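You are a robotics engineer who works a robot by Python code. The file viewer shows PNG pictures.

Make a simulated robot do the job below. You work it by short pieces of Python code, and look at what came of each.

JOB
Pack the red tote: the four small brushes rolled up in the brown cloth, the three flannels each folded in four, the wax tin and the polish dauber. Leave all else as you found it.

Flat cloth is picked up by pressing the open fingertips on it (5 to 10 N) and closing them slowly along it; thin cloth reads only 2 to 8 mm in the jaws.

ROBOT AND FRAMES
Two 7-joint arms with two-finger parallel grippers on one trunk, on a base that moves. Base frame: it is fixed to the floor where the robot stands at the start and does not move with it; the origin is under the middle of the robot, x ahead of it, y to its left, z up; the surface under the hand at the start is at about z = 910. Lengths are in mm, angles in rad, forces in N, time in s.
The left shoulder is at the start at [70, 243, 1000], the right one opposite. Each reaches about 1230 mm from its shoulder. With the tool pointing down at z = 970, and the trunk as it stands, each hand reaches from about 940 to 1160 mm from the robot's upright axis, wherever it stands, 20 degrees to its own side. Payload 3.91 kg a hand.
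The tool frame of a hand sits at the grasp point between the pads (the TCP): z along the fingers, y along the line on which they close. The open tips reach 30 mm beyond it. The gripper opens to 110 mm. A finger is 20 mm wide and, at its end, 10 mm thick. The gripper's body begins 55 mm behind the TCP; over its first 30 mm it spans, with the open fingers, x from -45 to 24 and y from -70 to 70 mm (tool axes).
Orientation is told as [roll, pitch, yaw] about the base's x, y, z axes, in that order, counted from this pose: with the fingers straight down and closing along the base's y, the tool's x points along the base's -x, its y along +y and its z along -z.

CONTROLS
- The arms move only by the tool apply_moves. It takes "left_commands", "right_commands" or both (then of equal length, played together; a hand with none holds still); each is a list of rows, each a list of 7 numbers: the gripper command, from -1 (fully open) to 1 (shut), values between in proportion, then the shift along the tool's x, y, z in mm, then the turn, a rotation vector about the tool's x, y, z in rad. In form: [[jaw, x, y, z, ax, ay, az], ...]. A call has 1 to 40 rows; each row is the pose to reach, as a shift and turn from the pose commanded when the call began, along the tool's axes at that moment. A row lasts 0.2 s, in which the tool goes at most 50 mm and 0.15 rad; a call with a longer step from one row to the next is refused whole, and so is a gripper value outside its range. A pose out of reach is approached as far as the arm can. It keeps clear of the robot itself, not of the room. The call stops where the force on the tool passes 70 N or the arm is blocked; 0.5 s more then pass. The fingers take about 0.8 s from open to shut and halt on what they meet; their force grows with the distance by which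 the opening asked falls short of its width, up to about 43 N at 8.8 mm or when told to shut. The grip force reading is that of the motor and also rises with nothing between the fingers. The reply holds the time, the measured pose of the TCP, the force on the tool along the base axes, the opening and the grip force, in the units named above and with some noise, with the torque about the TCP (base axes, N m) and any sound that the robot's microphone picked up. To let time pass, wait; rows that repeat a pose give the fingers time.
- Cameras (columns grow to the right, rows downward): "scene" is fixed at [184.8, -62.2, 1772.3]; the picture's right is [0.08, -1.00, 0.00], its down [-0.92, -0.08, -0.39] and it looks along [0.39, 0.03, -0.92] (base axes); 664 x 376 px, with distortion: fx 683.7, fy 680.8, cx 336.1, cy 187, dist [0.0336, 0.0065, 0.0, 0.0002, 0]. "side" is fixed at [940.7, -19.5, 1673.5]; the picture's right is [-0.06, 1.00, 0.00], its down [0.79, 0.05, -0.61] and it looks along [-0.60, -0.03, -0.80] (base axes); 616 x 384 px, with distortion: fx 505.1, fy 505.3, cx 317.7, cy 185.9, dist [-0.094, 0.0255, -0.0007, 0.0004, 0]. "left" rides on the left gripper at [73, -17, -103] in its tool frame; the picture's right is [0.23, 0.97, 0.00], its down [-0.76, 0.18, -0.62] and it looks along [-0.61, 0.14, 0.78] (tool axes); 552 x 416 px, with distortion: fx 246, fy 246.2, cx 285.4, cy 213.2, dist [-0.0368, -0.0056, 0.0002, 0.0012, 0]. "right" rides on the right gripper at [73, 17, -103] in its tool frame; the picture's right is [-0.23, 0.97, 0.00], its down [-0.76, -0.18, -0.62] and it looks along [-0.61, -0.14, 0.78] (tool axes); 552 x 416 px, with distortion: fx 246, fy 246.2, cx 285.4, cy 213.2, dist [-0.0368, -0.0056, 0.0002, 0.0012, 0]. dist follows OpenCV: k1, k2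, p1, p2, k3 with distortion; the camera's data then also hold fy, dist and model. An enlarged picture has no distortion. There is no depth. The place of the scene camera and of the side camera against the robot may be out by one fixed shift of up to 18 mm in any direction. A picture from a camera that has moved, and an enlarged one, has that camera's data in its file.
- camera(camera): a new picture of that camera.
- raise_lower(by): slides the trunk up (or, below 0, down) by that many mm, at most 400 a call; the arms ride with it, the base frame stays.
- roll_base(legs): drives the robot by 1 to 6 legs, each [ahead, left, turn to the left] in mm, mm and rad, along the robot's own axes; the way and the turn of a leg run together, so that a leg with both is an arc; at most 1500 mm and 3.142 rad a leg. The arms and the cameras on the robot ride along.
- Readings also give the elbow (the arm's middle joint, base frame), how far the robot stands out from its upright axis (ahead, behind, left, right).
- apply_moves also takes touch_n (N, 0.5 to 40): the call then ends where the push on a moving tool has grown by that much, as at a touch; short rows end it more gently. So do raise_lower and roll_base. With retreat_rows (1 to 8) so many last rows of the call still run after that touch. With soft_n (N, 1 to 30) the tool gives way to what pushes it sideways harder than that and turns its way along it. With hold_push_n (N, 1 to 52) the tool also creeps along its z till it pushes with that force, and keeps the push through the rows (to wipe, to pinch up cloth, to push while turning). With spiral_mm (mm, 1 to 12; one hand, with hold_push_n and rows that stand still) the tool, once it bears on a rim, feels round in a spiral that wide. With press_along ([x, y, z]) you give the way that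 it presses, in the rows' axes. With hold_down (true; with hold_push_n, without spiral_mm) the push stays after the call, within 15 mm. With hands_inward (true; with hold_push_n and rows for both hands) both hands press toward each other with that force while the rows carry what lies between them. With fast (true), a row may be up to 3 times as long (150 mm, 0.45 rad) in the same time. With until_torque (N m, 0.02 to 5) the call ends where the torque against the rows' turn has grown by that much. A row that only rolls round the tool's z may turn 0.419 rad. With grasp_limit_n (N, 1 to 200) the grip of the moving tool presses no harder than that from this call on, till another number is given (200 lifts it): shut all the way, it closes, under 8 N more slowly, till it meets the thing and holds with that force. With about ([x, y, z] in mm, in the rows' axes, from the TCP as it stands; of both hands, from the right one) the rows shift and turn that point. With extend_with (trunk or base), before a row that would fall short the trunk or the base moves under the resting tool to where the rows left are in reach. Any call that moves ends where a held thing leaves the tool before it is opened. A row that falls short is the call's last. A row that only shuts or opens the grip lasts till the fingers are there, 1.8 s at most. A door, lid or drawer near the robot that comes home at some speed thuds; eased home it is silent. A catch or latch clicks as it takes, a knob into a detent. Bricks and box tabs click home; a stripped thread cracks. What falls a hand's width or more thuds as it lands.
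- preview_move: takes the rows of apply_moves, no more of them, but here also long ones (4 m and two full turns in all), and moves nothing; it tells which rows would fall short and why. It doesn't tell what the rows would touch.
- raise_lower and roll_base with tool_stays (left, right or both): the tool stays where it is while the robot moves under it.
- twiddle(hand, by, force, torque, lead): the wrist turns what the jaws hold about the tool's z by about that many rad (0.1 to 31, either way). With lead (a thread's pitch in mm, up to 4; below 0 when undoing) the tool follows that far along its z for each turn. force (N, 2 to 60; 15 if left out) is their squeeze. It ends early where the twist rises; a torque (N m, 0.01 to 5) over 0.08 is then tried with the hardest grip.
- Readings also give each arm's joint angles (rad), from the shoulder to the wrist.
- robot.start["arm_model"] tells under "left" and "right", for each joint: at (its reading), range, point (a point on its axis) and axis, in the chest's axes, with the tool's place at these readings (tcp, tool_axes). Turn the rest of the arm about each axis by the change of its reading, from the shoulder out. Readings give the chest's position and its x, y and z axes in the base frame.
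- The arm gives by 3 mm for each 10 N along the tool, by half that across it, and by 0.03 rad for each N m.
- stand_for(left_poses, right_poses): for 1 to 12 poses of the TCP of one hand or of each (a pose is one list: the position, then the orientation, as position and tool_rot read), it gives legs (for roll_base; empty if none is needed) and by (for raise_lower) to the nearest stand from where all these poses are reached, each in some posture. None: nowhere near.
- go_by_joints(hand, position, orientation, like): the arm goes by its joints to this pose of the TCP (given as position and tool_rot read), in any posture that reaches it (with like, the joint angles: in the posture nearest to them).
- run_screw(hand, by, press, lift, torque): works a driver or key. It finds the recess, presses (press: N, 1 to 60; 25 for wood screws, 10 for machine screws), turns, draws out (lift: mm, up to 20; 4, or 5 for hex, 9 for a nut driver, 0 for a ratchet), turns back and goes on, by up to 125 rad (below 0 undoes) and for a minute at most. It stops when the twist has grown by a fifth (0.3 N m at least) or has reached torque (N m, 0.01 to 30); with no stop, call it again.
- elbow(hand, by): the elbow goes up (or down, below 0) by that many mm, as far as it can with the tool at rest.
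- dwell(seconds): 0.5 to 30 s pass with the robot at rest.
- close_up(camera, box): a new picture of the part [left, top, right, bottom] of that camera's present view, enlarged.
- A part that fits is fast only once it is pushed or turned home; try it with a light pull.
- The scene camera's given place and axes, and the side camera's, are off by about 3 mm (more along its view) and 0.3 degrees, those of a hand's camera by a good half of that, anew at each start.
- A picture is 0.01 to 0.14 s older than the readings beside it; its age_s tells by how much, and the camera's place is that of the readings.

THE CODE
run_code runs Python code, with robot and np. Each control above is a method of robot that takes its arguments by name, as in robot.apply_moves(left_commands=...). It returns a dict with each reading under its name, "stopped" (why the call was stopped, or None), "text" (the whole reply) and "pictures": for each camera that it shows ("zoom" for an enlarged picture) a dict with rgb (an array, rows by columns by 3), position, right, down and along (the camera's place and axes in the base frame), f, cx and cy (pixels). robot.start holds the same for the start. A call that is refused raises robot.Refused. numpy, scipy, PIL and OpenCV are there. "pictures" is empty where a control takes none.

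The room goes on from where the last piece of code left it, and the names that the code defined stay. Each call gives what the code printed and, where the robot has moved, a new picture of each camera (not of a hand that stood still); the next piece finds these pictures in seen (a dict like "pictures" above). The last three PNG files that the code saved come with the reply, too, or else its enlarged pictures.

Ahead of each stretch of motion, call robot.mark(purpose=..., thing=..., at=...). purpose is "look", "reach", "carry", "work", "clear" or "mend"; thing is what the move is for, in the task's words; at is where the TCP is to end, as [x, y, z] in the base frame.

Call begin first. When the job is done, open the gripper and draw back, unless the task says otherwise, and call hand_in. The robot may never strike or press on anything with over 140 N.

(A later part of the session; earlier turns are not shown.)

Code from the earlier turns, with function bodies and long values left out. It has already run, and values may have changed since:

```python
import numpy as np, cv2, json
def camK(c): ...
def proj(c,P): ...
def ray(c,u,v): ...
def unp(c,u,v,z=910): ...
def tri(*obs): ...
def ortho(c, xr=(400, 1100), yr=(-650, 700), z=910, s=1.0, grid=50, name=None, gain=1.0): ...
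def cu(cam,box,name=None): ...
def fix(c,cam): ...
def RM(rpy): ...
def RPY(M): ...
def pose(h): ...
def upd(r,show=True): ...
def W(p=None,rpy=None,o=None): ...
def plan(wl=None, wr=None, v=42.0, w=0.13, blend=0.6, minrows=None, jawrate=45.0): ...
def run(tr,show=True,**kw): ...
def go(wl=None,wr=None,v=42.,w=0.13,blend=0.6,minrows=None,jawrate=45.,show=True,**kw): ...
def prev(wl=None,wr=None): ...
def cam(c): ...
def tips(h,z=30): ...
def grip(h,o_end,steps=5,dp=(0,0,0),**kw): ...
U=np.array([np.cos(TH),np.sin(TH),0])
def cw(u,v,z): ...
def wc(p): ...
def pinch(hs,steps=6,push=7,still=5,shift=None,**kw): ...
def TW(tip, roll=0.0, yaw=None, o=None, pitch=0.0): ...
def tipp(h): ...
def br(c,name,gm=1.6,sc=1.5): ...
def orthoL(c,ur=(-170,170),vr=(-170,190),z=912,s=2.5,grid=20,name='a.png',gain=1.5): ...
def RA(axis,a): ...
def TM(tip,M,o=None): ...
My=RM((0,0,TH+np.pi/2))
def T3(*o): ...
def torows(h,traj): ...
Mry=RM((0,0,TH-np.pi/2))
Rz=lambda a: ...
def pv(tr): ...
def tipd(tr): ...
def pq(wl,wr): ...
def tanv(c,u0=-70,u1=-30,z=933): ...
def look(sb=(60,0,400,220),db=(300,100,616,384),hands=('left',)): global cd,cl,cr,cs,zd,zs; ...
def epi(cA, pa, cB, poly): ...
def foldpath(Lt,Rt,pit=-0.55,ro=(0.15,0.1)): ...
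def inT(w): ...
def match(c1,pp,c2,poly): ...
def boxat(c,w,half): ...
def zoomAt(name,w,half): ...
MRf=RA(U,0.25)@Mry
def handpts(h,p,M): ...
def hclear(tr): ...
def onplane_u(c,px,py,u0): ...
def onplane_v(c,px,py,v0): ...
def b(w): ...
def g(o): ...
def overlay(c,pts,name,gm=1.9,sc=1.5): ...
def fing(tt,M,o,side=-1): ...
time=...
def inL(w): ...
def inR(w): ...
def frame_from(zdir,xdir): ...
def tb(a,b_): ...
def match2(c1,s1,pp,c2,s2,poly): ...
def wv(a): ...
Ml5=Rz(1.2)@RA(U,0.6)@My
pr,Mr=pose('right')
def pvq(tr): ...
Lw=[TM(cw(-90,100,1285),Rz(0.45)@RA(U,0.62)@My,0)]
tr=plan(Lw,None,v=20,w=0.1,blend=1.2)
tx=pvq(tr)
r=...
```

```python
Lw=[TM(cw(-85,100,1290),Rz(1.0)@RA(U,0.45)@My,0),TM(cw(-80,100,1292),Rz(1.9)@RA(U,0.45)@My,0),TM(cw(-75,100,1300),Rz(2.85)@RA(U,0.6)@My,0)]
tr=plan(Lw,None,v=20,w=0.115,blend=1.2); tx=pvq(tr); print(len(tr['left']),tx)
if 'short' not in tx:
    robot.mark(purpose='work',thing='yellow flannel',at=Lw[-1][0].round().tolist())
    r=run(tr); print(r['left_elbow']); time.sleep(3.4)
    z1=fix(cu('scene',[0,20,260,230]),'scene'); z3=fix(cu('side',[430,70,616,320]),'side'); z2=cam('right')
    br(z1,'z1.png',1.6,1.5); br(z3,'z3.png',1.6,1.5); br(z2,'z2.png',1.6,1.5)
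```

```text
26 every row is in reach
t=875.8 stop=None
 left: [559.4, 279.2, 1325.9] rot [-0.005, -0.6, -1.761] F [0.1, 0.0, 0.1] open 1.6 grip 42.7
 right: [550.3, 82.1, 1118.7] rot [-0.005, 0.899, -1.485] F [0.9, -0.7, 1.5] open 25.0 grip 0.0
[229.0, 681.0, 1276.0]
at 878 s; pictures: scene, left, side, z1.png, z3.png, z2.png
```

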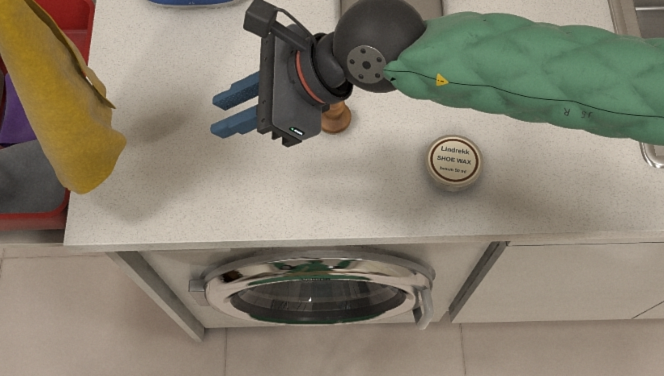

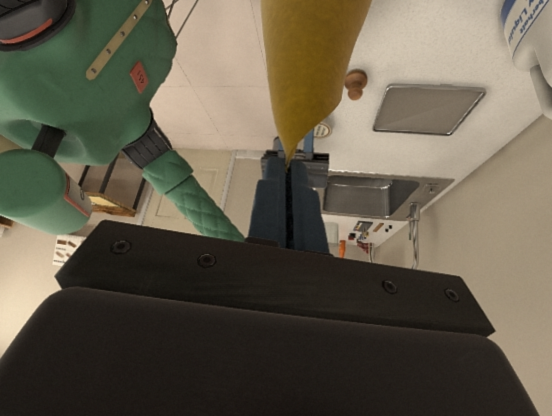

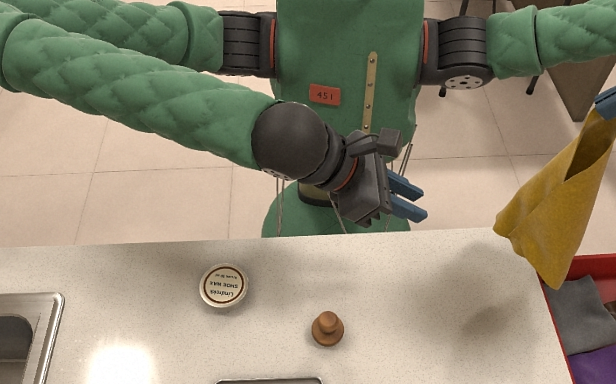

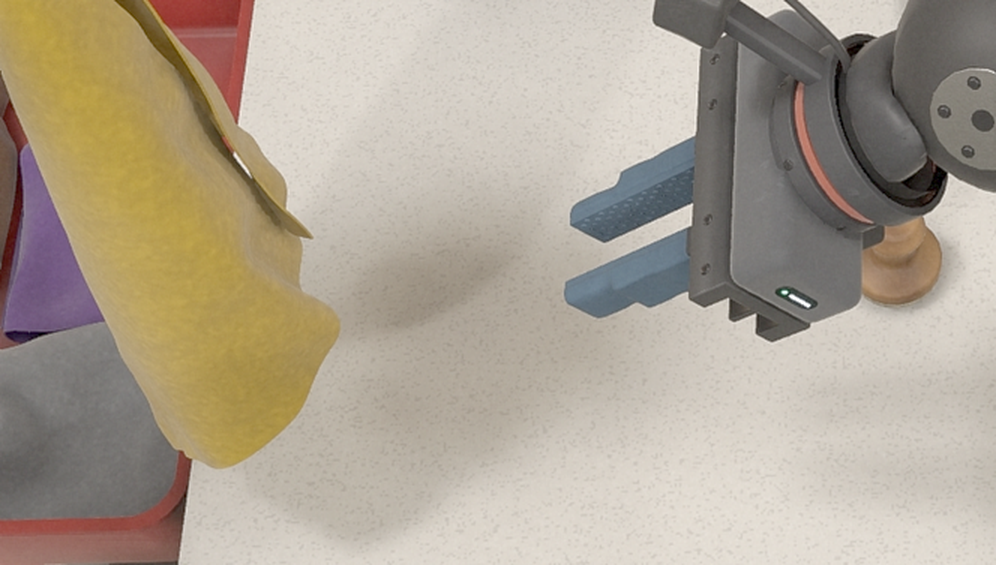

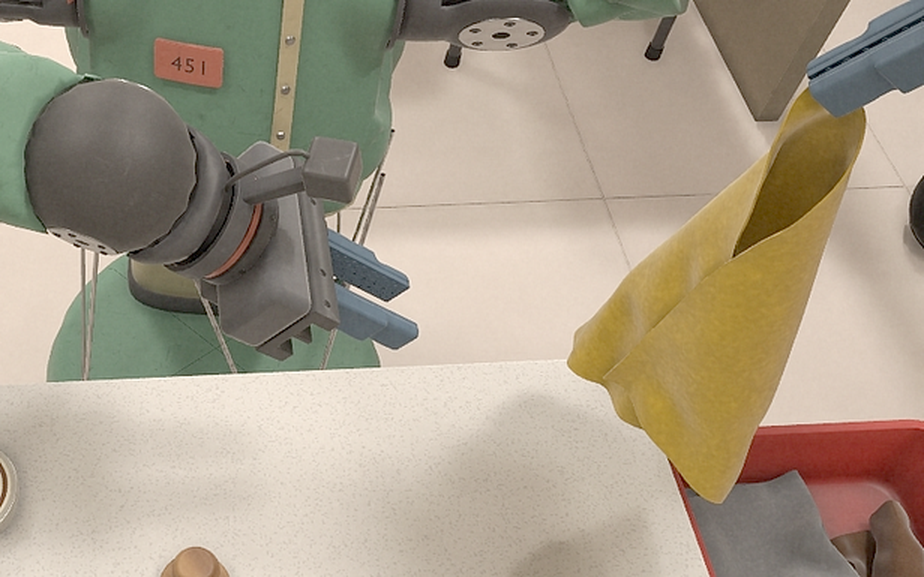

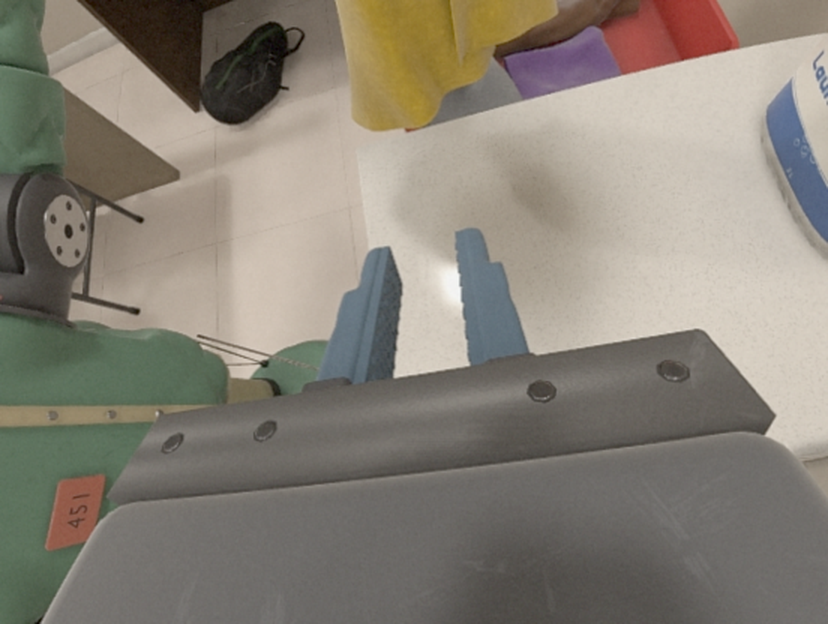

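```python
w_,r_=T3((z1,313/1.5,238/1.5),(z3,603/1.5,380/1.5)); print(w_,r_); ce=w_
z1=zoomAt('scene',ce,55); z3=zoomAt('side',ce,52); z2=zoomAt('right',ce,60)
br(z1,'z1.png',1.6,1.5); br(z3,'z3.png',1.6,1.5); br(z2,'z2.png',1.6,1.5)
```

```text
[ -67.7   70.7 1067.5] [0.2 0.2]
at 878 s; pictures: z1.png, z3.png, z2.png
```

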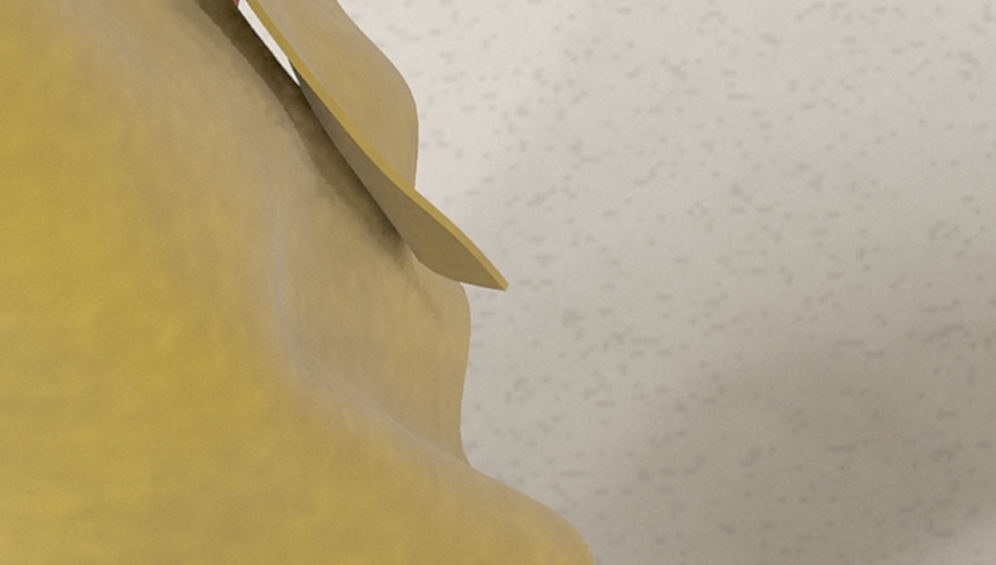

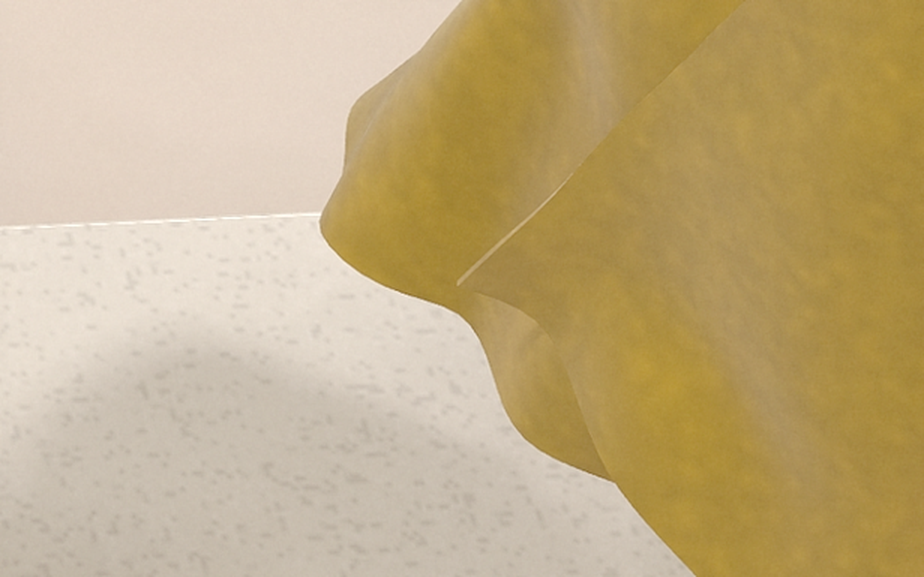

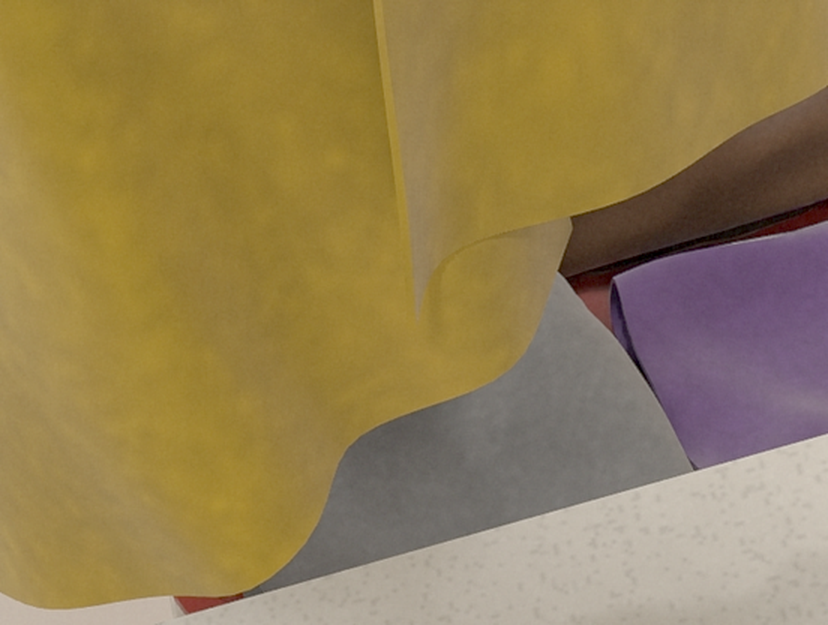

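```python
w_,r_=T3((z1,506/1.5,288/1.5),(z3,459/1.5,284/1.5),(z2,418/1.5,328/1.5)); Ca=cw(*w_); print(w_,r_)
UP1=[(506,288),(460,235),(410,190),(350,130),(295,65),(250,0)]
for q in ((495,248),(535,210),(575,170),(640,100)): print('up',q,match(z3,q,z1,UP1))
LO2=[(418,328),(424,298),(440,268),(470,245),(520,228),(570,215)]
for q in ((485,291),(520,310),(548,335),(572,380)): print('low',q,match(z3,q,z2,LO2))
LO1=[(506,288),(460,282),(425,265),(400,235),(350,165),(300,85)]
for q in ((485,291),(520,310),(548,335)): print('low/scene',q,match(z3,q,z1,LO1))
print('lobe',T3((z3,320/1.5,225/1.5),(z2,250/1.5,592/1.5)), T3((z3,520/1.5,435/1.5),(z2,505/1.5,375/1.5)))
```

```text
[ -68.    70.5 1067. ] [0.3 1.2 1.3]
up (495, 248) (array([ -67.4,   72.8, 1080.8]), array([0.1, 0.1]), array([456.42857143, 231.78571429]))
up (535, 210) (array([ -67.3,   75.7, 1092.2]), array([0.1, 0.1]), array([405.71428571, 185.71428571]))
up (575, 170) (array([ -67.3,   78.2, 1103.8]), array([0., 0.]), array([358.57142857, 138.57142857]))
up (640, 100) (array([ -66.3,   81.3, 1124.8]), array([0.1, 0.1]), array([278.92857143,  41.78571429]))
low (485, 291) (array([ -64.4,   72.7, 1071.3]), array([0.7, 0.7]), array([438.85714286, 270.14285714]))
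low (520, 310) (array([ -63.9,   80.1, 1065.1]), array([1.1, 1.1]), array([438.85714286, 270.14285714]))
low (548, 335) (array([ -63.2,   87. , 1058.3]), array([0.8, 0.8]), array([437.71428571, 272.28571429]))
low (572, 380) (array([ -64.9,   97.7, 1041.4]), array([0., 0.]), array([420.14285714, 317.28571429]))
low/scene (485, 291) (array([ -67.3,   75.2, 1067.6]), array([0., 0.]), array([469.85714286, 283.28571429]))
low/scene (520, 310) (array([ -64.3,   80.7, 1066.1]), array([0.1, 0.1]), array([435.        , 269.85714286]))
low/scene (548, 335) (array([ -60.2,   84.6, 1064.7]), array([0., 0.]), array([410.71428571, 247.85714286]))
lobe (array([ -98. ,   62.9, 1038.3]), array([1.4, 1.4])) (array([ -54.8,   85.8, 1039.9]), array([0.8, 0.8]))
at 878 s; pictures: none, as the robot has not moved
```

```python
Mn=Rz(-0.15)@RA(U,1.15)@Mry
Rw=[TM(Ca+Mn@np.array([6,2.5,-30.]),Mn,19),TM(Ca+Mn@np.array([6,2.5,-10.]),Mn,19)]
tr=plan(None,Rw,v=[28,16],w=0.12,blend=0.5); tx=pvq(tr); print(tx)
if 'short' not in tx:
    robot.mark(purpose='reach',thing='yellow flannel',at=Rw[-1][0].round().tolist())
    r=run(tr); print(r['right_elbow'])
    z1=zoomAt('scene',ce,55); z2=zoomAt('right',ce,70); z3=zoomAt('side',ce,52); br(z1,'z1.png',1.6,1.5); br(z2,'z2.png',1.6,1.5); br(z3,'z3.png',1.6,1.5)
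```

```text
every row is in reach
t=879.8 stop=None
 left: [558.9, 279.1, 1325.4] rot [-0.005, -0.6, -1.761] F [-0.1, 0.5, 0.0] open 1.6 grip 43.1
 right: [567.0, 198.5, 1089.4] rot [-0.002, 1.15, -1.63] F [1.4, -0.6, 2.0] open 19.0 grip 0.1
[462.0, -450.0, 1312.0]
at 880 s; pictures: scene, right, side, z1.png, z2.png, z3.png
```

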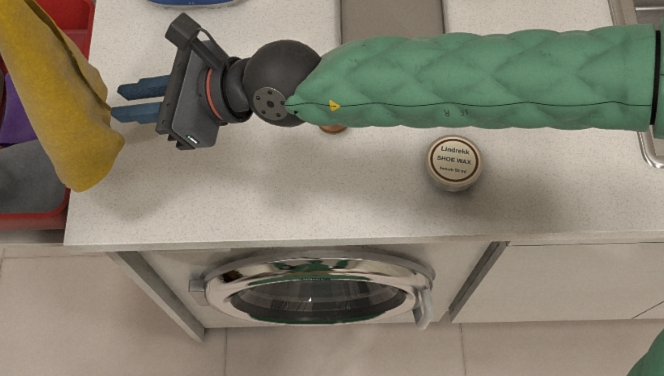

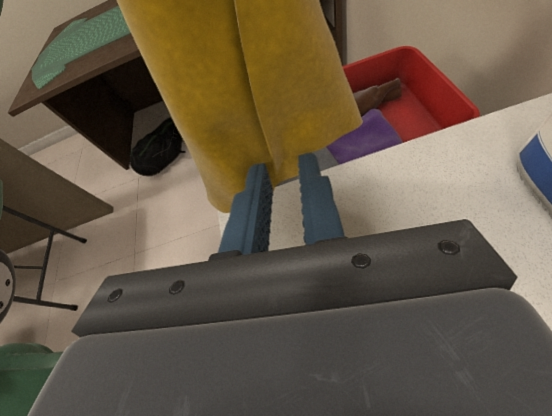

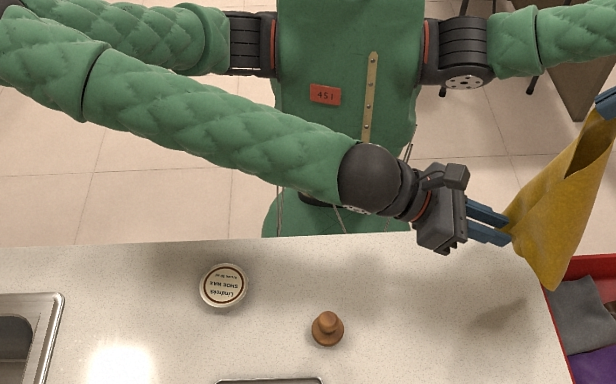

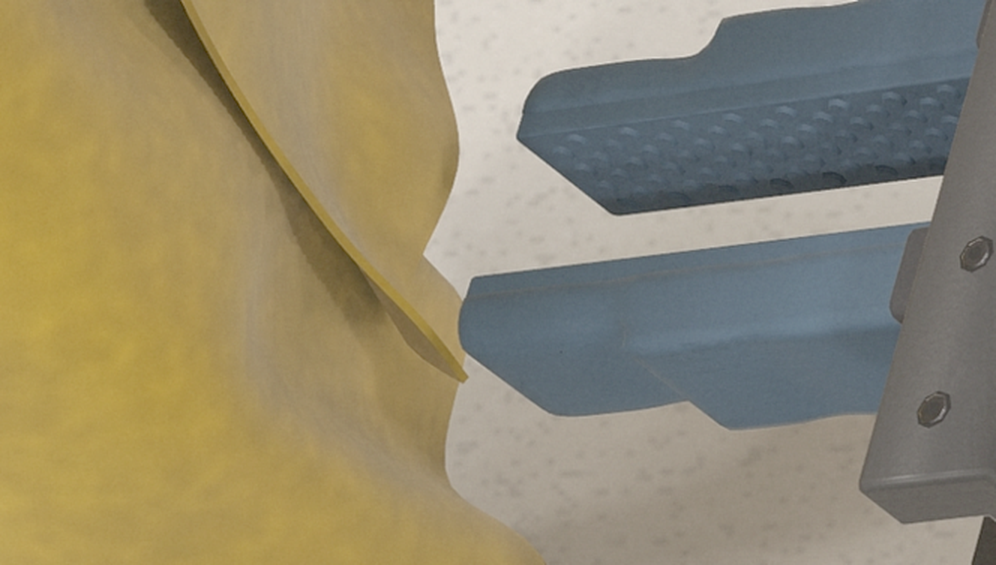

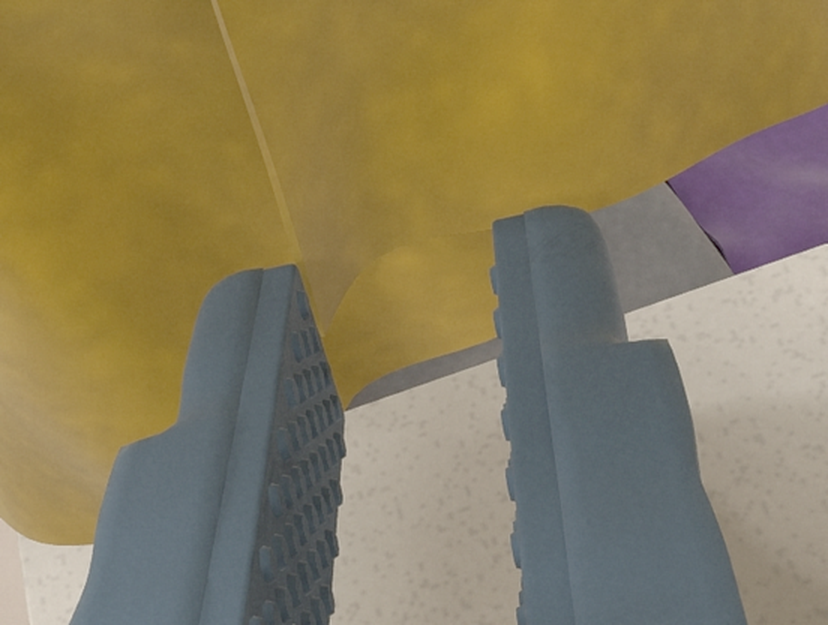

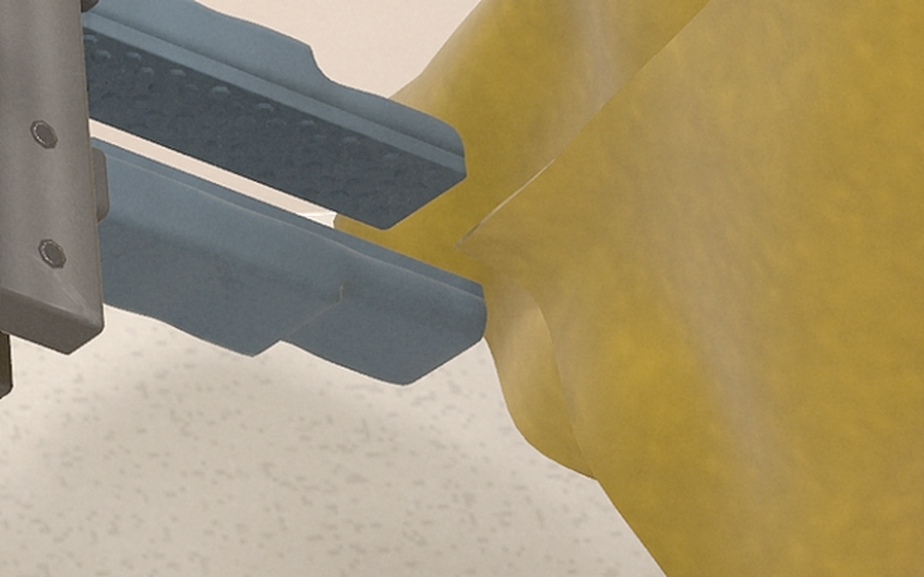

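```python
pr,Mr=pose('right'); tr_=tipp('right')
w_,r_=T3((z1,466/1.5,379/1.5),(z2,324/1.5,336/1.5),(z3,459/1.5,244/1.5)); q=inR(w_); print(w_,r_,q)
w2,r2=T3((z1,466/1.5,379/1.5),(z2,324/1.5,336/1.5)); q=inR(w2); print(r2,q)
sh=np.array([q[0]+6,q[1]+4.5,0])
Rw=[TM(tr_+Mr@(sh+[0,0,q[2]-5]),Mr,19),TM(tr_+Mr@(sh+[0,1,q[2]+15]),Mr,19),TM(tr_+Mr@(sh+[0,1,q[2]+15]),Mr,0)]
robot.mark(purpose='reach',thing='yellow flannel',at=Rw[-1][0].round().tolist())
r=go(None,Rw,v=10,minrows=[1.5,2,3],blend=0.3); print(r['right_elbow'])
z1=zoomAt('scene',ce,55); z2=zoomAt('right',ce,70); br(z1,'z1.png',1.6,1.2); br(z2,'z2.png',1.6,1.2)
```

```text
[ -79.    75.5 1063.3] [0.1 0.2 0.2] [ -8.5 -14.   14.8]
[0.1 0.1] [ -8.7 -13.9  15.2]
t=883.3 stop=None
 left: [558.8, 279.5, 1325.3] rot [-0.005, -0.6, -1.761] F [-0.1, 0.2, 0.0] open 1.6 grip 43.2
 right: [560.2, 225.8, 1074.7] rot [0.0, 1.148, -1.627] F [1.6, -0.6, 2.2] open 1.4 grip 43.4
[470.0, -418.0, 1322.0]
at 884 s; pictures: scene, right, side, z1.png, z2.png
```

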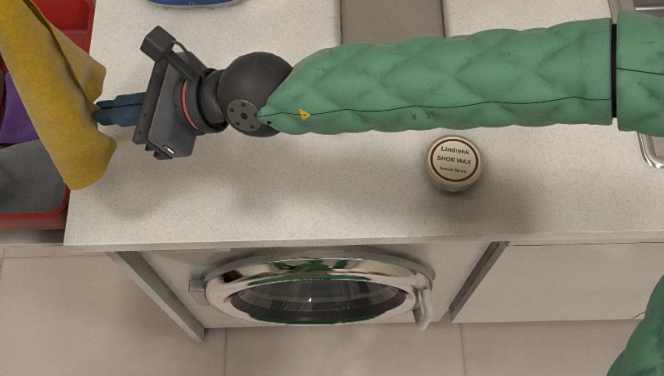

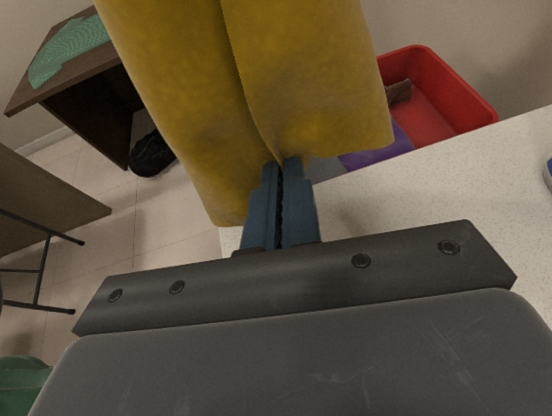

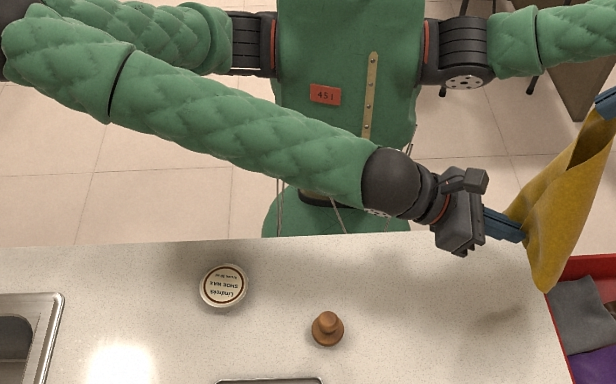

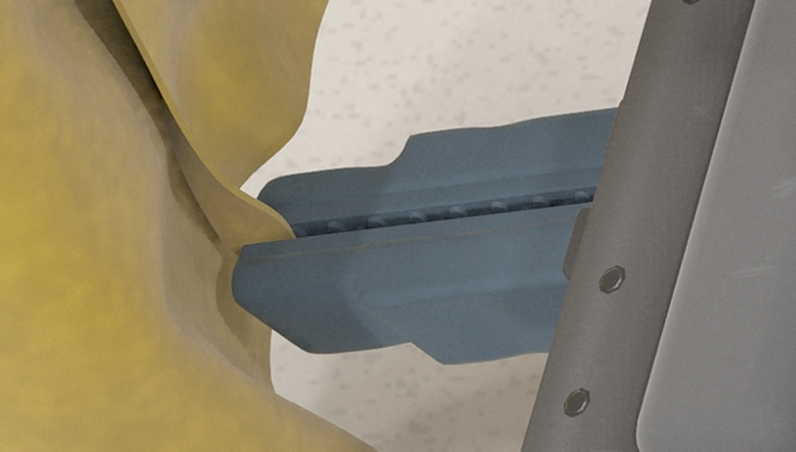

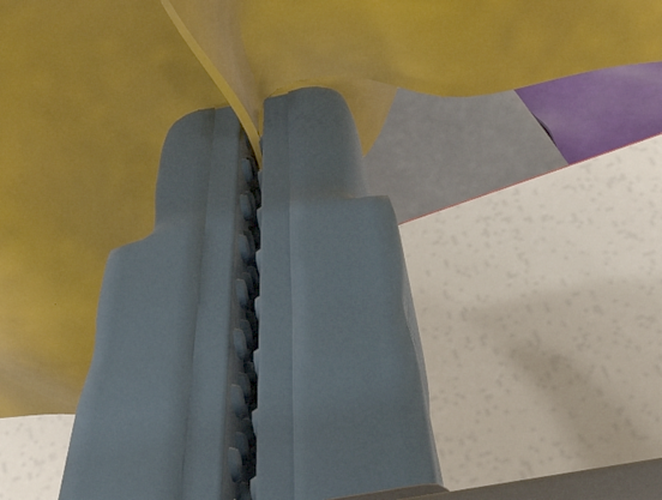

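```python
Lw=[TM(cw(-110,125,1272),Rz(1.9)@RA(U,0.38)@My,0),TM(cw(-160,155,1236),Rz(0.95)@RA(U,0.2)@My,0),TM(cw(-205,184,1195),RA(U,0.12)@My,0)]
Rw=[TM(cw(-110,30,1098),Rz(-0.1)@RA(U,0.9)@Mry,0),TM(cw(-160,-20,1148),Rz(-0.05)@RA(U,0.6)@Mry,0),TM(cw(-205,-58,1195),MRf,0)]
tr=plan(Lw,Rw,v=32,w=0.125,blend=0.7); print(len(tr['left']),tipd(tr),hclear(tr)); tx=pvq(tr); print(tx)
if 'short' not in tx and hclear(tr).min()>20:
    robot.mark(purpose='work',thing='yellow flannel',at=Lw[-1][0].round().tolist())
    r=run(tr); print(r['right_elbow'],r['left_elbow'])
    zd=fix(cu('side',[380,60,616,230]),'side'); br(zd,'zd.png',1.7,1.5)
    zs=fix(cu('scene',[0,120,270,273]),'scene'); br(zs,'zs.png',1.7,1.5)
```

```text
26 [237. 233. 227. 220. 214. 209. 205. 201. 198. 195. 192. 190. 189. 189.
 190. 193. 196. 199. 204. 209. 215. 222. 229. 236. 241. 242.] [133. 131. 129. 127. 127. 128. 130. 133. 135. 126. 115. 105.  97.  93.
  89.  88.  90.  95.  94.  84.  77.  73.  72.  71.  72.  72.]
every row is in reach
t=890.4 stop=None
 left: [420.0, 329.3, 1225.3] rot [0.002, -0.12, 1.669] F [0.2, 0.3, 0.2] open 1.6 grip 43.2
 right: [442.9, 83.2, 1223.1] rot [0.004, 0.253, -1.475] F [0.0, -0.6, 0.1] open 1.4 grip 43.4
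[311.0, -451.0, 1439.0] [199.0, 715.0, 1233.0]
at 891 s; pictures: scene, right, left, side, zd.png, zs.png
```

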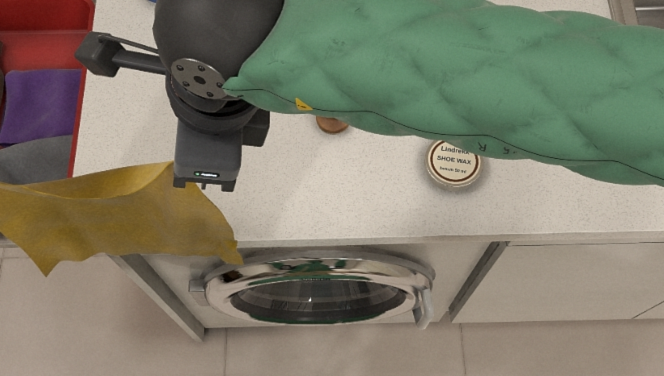

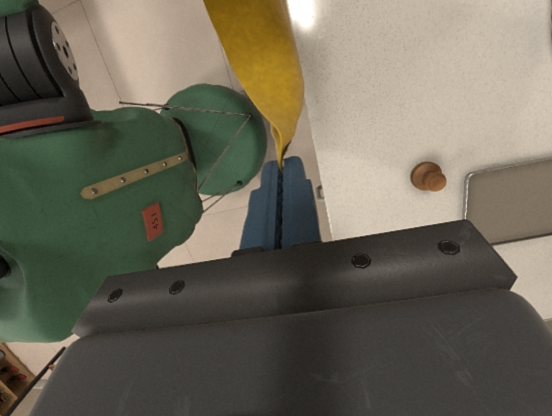

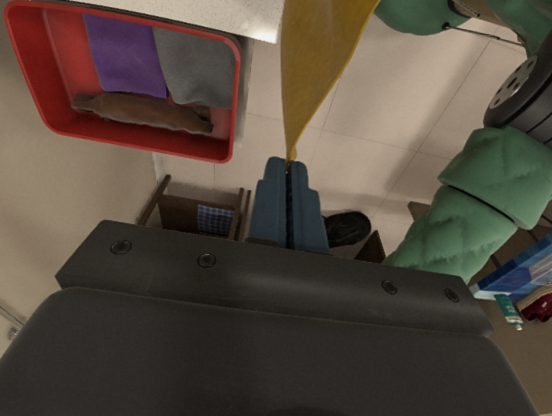

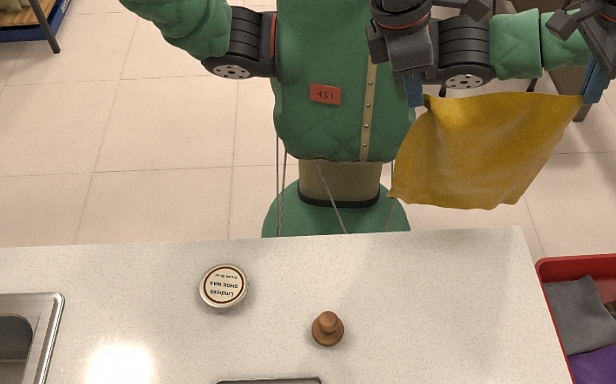

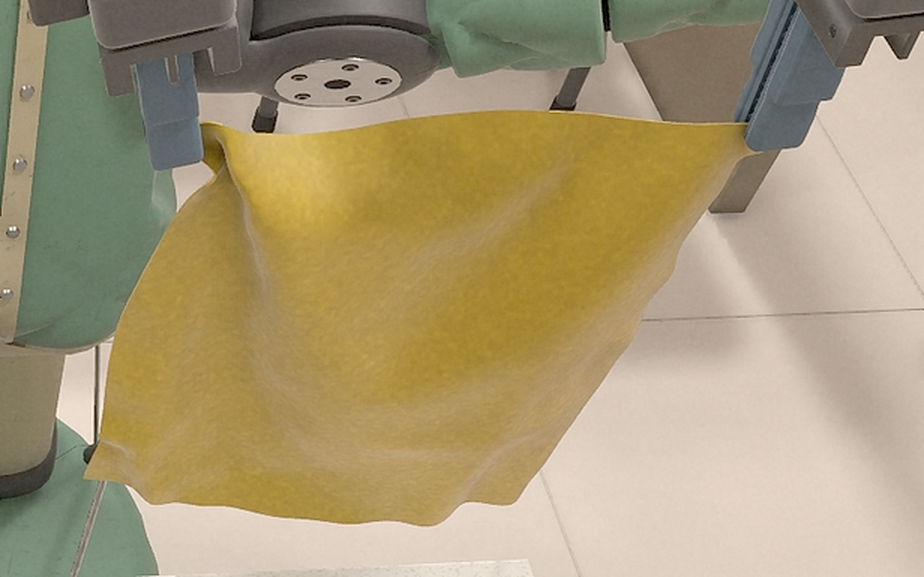

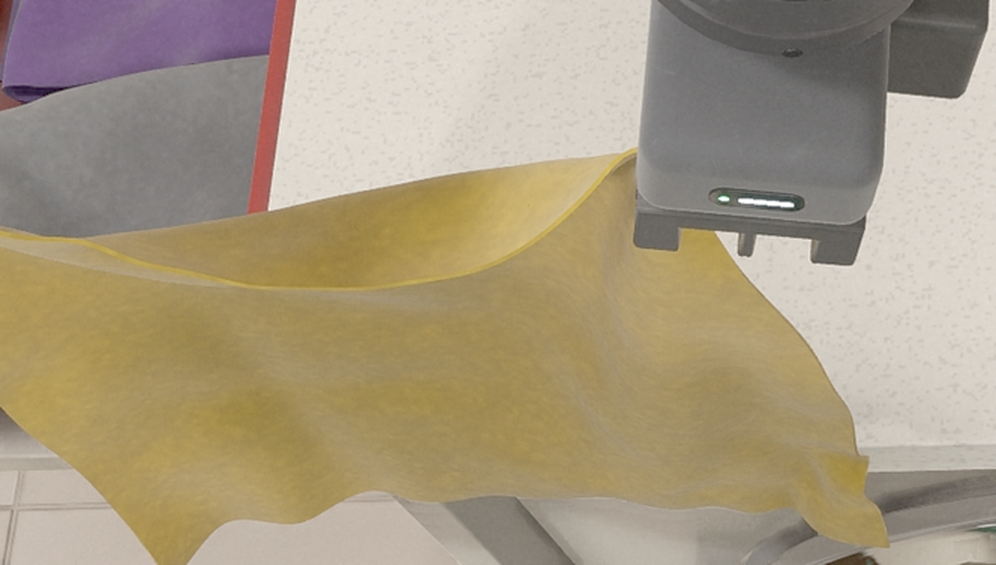

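```python
print(T3((zd,84/1.5,478/1.5),(zs,889/1.5,546/1.5)), T3((zd,84/1.5,478/1.5),(zs,867/1.5,457/1.5)))
for q in ((745,157),(700,220),(672,275),(635,335),(570,425),(517,503),(222,172),(170,220),(120,320),(103,430)):
    print(q,onplane_u(zd,q[0]/1.5,q[1]/1.5,-207))
cs=cam('scene'); print([wc(unp(cs,46,277,zz)) for zz in(935,950,970)])
TOP=[(203,122),(225,128),(270,137),(340,128),(420,115),(520,110),(620,117),(700,125),(745,124)]
TS=[(636,150),(610,170),(570,215),(500,265),(420,283),(300,288),(200,277),(100,243),(0,232)]
P=[cw(*match(zd,q,zs,TS)[0]) for q in TOP[:7]]; print(np.round([wc(x) for x in P]))
```

```text
(array([-226.5,  -67.7,  938. ]), array([0.2, 0.2])) (array([-205.1,  -68.6,  968.8]), array([5., 5.]))
(745, 157) [-207.   183.1 1185.4]
(700, 220) [-207.   179.4 1147.7]
(672, 275) [-207.   181.2 1111.9]
(635, 335) [-207.   180.1 1069.7]
(570, 425) [-207.   173.2  999.1]
(517, 503) [-207.   168.3  929.3]
(222, 172) [-207.   -39.3 1184.8]
(170, 220) [-207.   -56.9 1156.9]
(120, 320) [-207.   -70.3 1091.6]
(103, 430) [-207.   -67.9 1007. ]
[array([-233.7,  177.7,  935. ]), array([-238. ,  171.2,  950. ]), array([-243.7,  162.6,  970. ])]
[[-208.  -46. 1214.]
 [-206.  -41. 1211.]
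 [-216.  -20. 1196.]
 [-229.   15. 1187.]
 [-232.   49. 1191.]
 [-226.   88. 1198.]
 [-218.  125. 1198.]]
at 894 s; pictures: none, as the robot has not moved
```

```python
path=[(-214,1135),(-150,1118),(-40,1075),(70,1030)]
Lw=[TM(cw(u,200,z),RA(U,a)@My,0) for (u,z),a in zip(path,(0.15,0.15,0.15,0.12))]
Rw=[TM(cw(u,-52,z),RA(U,a)@Mry,0) for (u,z),a in zip(path,(0.12,0.05,0.0,0.0))]
tr=plan(Lw,Rw,v=30); print(len(tr['left']),tipd(tr),hclear(tr).min()); tx=pvq(tr); print(tx)
if 'short' not in tx and hclear(tr).min()>15:
    robot.mark(purpose='work',thing='yellow flannel',at=Lw[-1][0].round().tolist())
    r=run(tr); print(r['right_elbow'],r['left_elbow'])
    zs=fix(cu('scene',[0,30,360,234]),'scene'); zd=fix(cu('side',[340,180,616,384]),'side')
    orthoL(zs,(-170,110),(-110,230),912,2.5,20,'a.png',1.6); br(zd,'zd.png',1.6,1.5)
```

```text
15 [244. 247. 250. 252. 252. 252. 252. 252. 252. 252. 252. 252. 252. 252.
 252.] 46.0
every row is in reach
t=897.2 stop=None
 left: [692.1, 370.3, 1060.0] rot [-0.005, -0.126, 1.663] F [0.3, 0.4, 0.1] open 1.6 grip 43.1
 right: [715.0, 124.3, 1059.4] rot [-0.003, 0.003, -1.473] F [-0.3, -0.3, -0.4] open 1.4 grip 43.4
[465.0, -306.0, 1366.0] [317.0, 681.0, 1202.0]
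at 897 s; pictures: scene, right, left, side, a.png, zd.png
```

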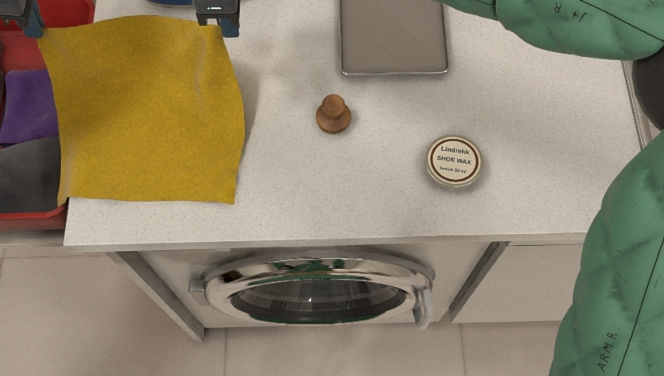

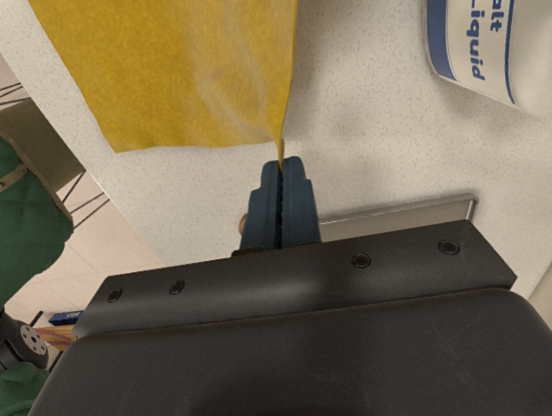

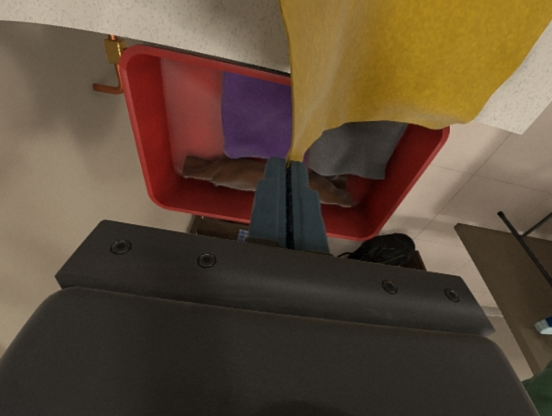

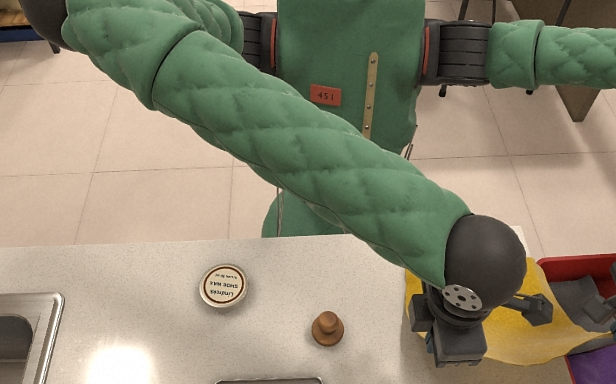

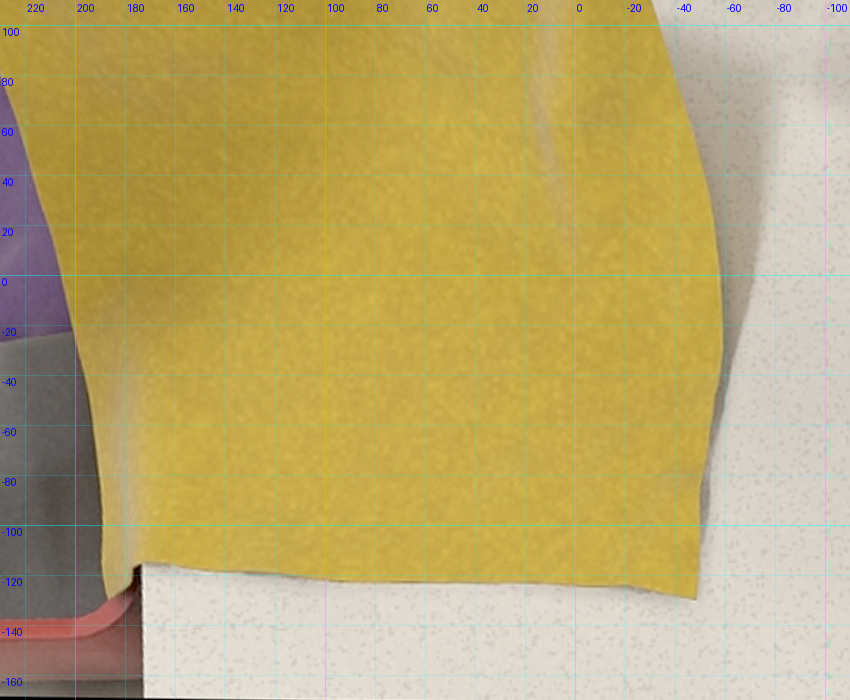

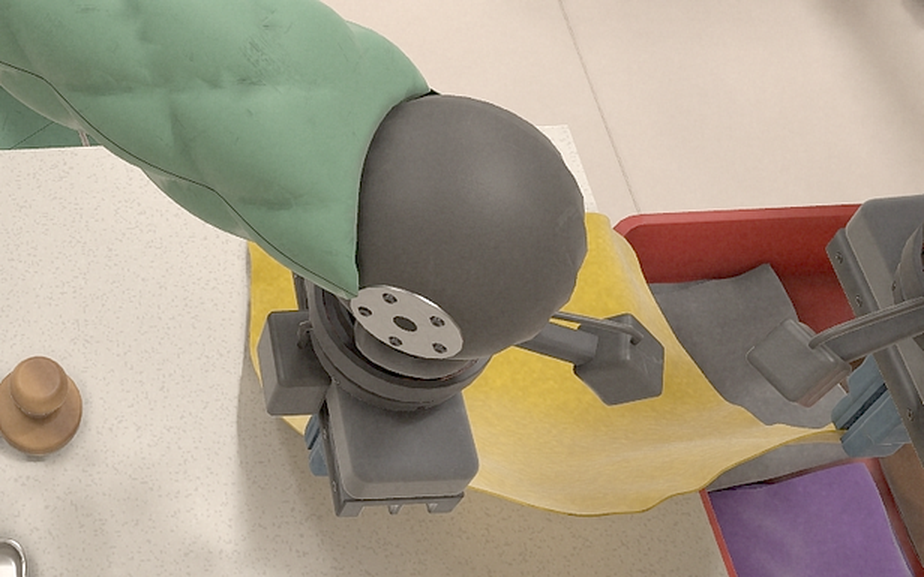

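```python
cs=cam('scene'); z4=cu('left',[330,40,500,170]); br(z4,'z4.png',1.6,1.3)
z5=fix(cu('scene',[30,140,130,220]),'scene'); br(z5,'z5.png',1.6,1.3)
```

```text
at 897 s; pictures: z4.png, z5.png
```

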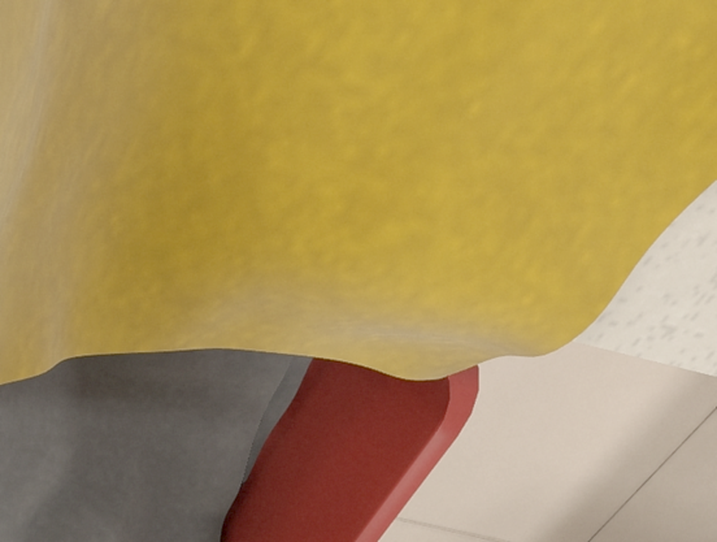

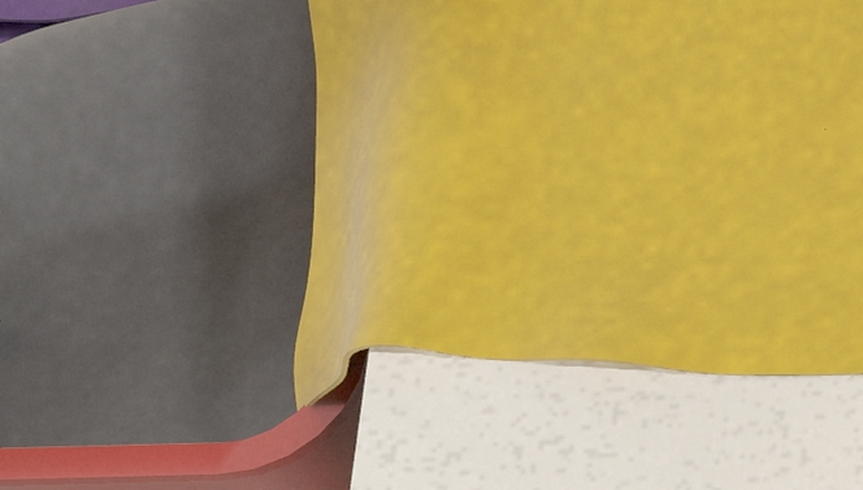

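```python
Lw=[TM(cw(76,180,1042),RA(U,0.12)@My,0),TM(cw(92,175,1032),RA(U,0.12)@My,0)]
Rw=[TM(cw(76,-72,1042),Mry,0),TM(cw(92,-77,1032),Mry,0)]
tr=plan(Lw,Rw,v=10); tx=pvq(tr); print(tx)
if 'short' not in tx:
    robot.mark(purpose='work',thing='yellow flannel',at=Lw[-1][0].round().tolist())
    r=run(tr)
    zs=fix(cu('scene',[0,30,360,234]),'scene'); orthoL(zs,(-170,110),(-110,230),912,2.5,20,'a.png',1.6)
```

```text
every row is in reach
t=899.2 stop=None
 left: [716.7, 348.4, 1061.6] rot [0.005, -0.115, 1.665] F [0.2, 0.2, 0.1] open 1.6 grip 42.6
 right: [740.6, 101.6, 1061.7] rot [0.004, -0.005, -1.473] F [-0.8, 0.0, -0.2] open 1.4 grip 42.6
at 899 s; pictures: scene, right, left, side, a.png
```

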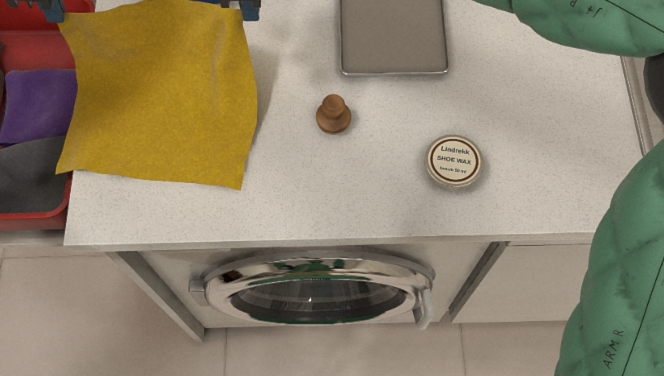

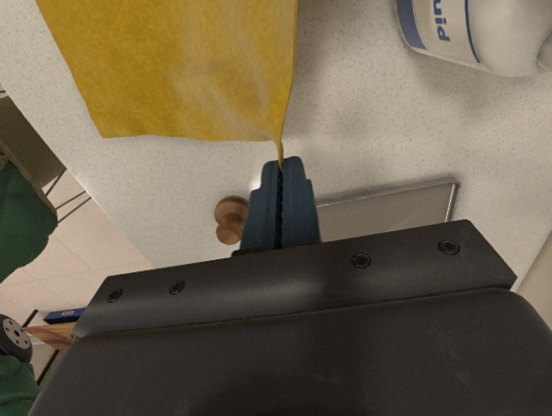

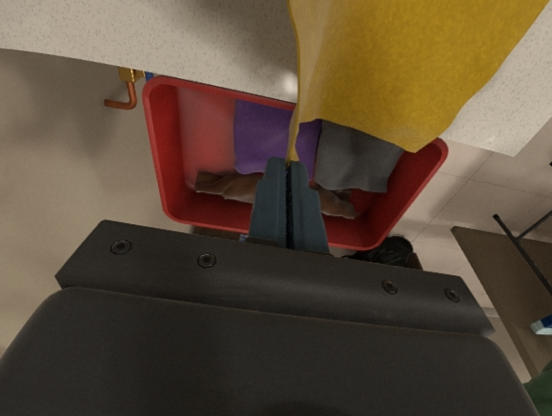

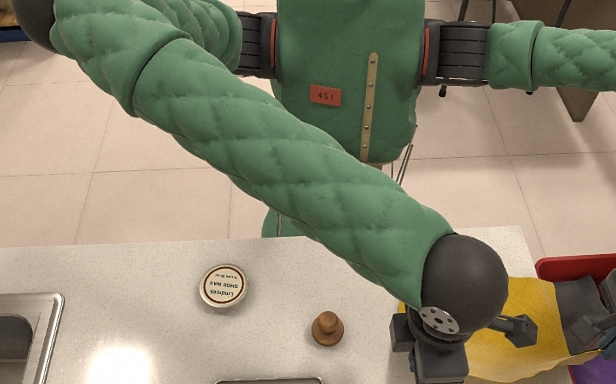

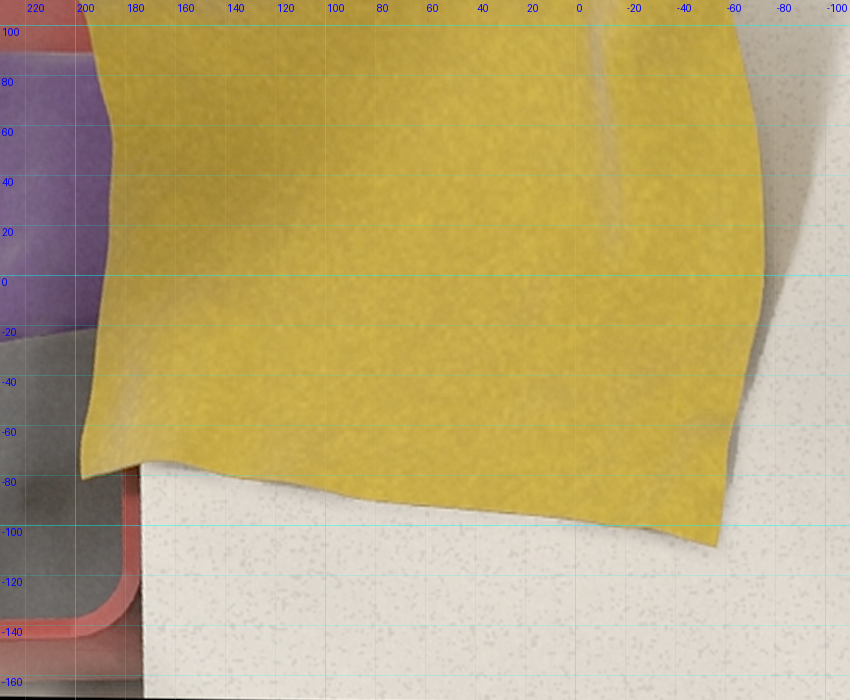

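```python
Lw,Rw=foldpath((-61,199,923),(-97,-50,923),pit=-0.4,ro=(0.1,0.0))
def reyaw(W,ys):
    out=[]
    for (p_,M_,o_),a in zip(W,ys):
        out.append(TM(p_+30*M_[:,2],Rz(a)@M_,o_))
    return out
ys=(-0.06,-0.12,-0.14,-0.14); Lw=reyaw(Lw,ys); Rw=reyaw(Rw,ys)
tr=plan(Lw,Rw,v=28); print(len(tr['left']),tipd(tr),hclear(tr)); tx=pvq(tr); print(tx)
if 'short' not in tx:
    robot.mark(purpose='work',thing='yellow flannel',at=Lw[-1][0].round().tolist())
    r=run(tr); print(r['right_elbow'],r['left_elbow'])
    zs=fix(cu('scene',[0,40,360,244]),'scene'); zd=fix(cu('side',[340,180,616,384]),'side')
    orthoL(zs,(-170,90),(-110,230),912,2.5,20,'a.png',1.6); br(zd,'zd.png',1.6,1.5)
```

```text
12 [251. 251. 251. 251. 251. 251. 251. 251. 251. 251. 252. 252.] [49. 49. 49. 50. 50. 50. 50. 50. 51. 51. 51. 51.]
every row is in reach
t=902.5 stop=None
 left: [549.8, 358.8, 951.1] rot [-0.401, -0.089, 1.562] F [0.3, 0.4, 0.2] open 1.6 grip 43.0
 right: [537.4, 111.6, 951.3] rot [0.393, 0.002, -1.62] F [0.4, -0.2, -0.9] open 1.4 grip 43.2
[376.0, -269.0, 1447.0] [199.0, 760.0, 1097.0]
at 902 s; pictures: scene, right, left, side, a.png, zd.png
```

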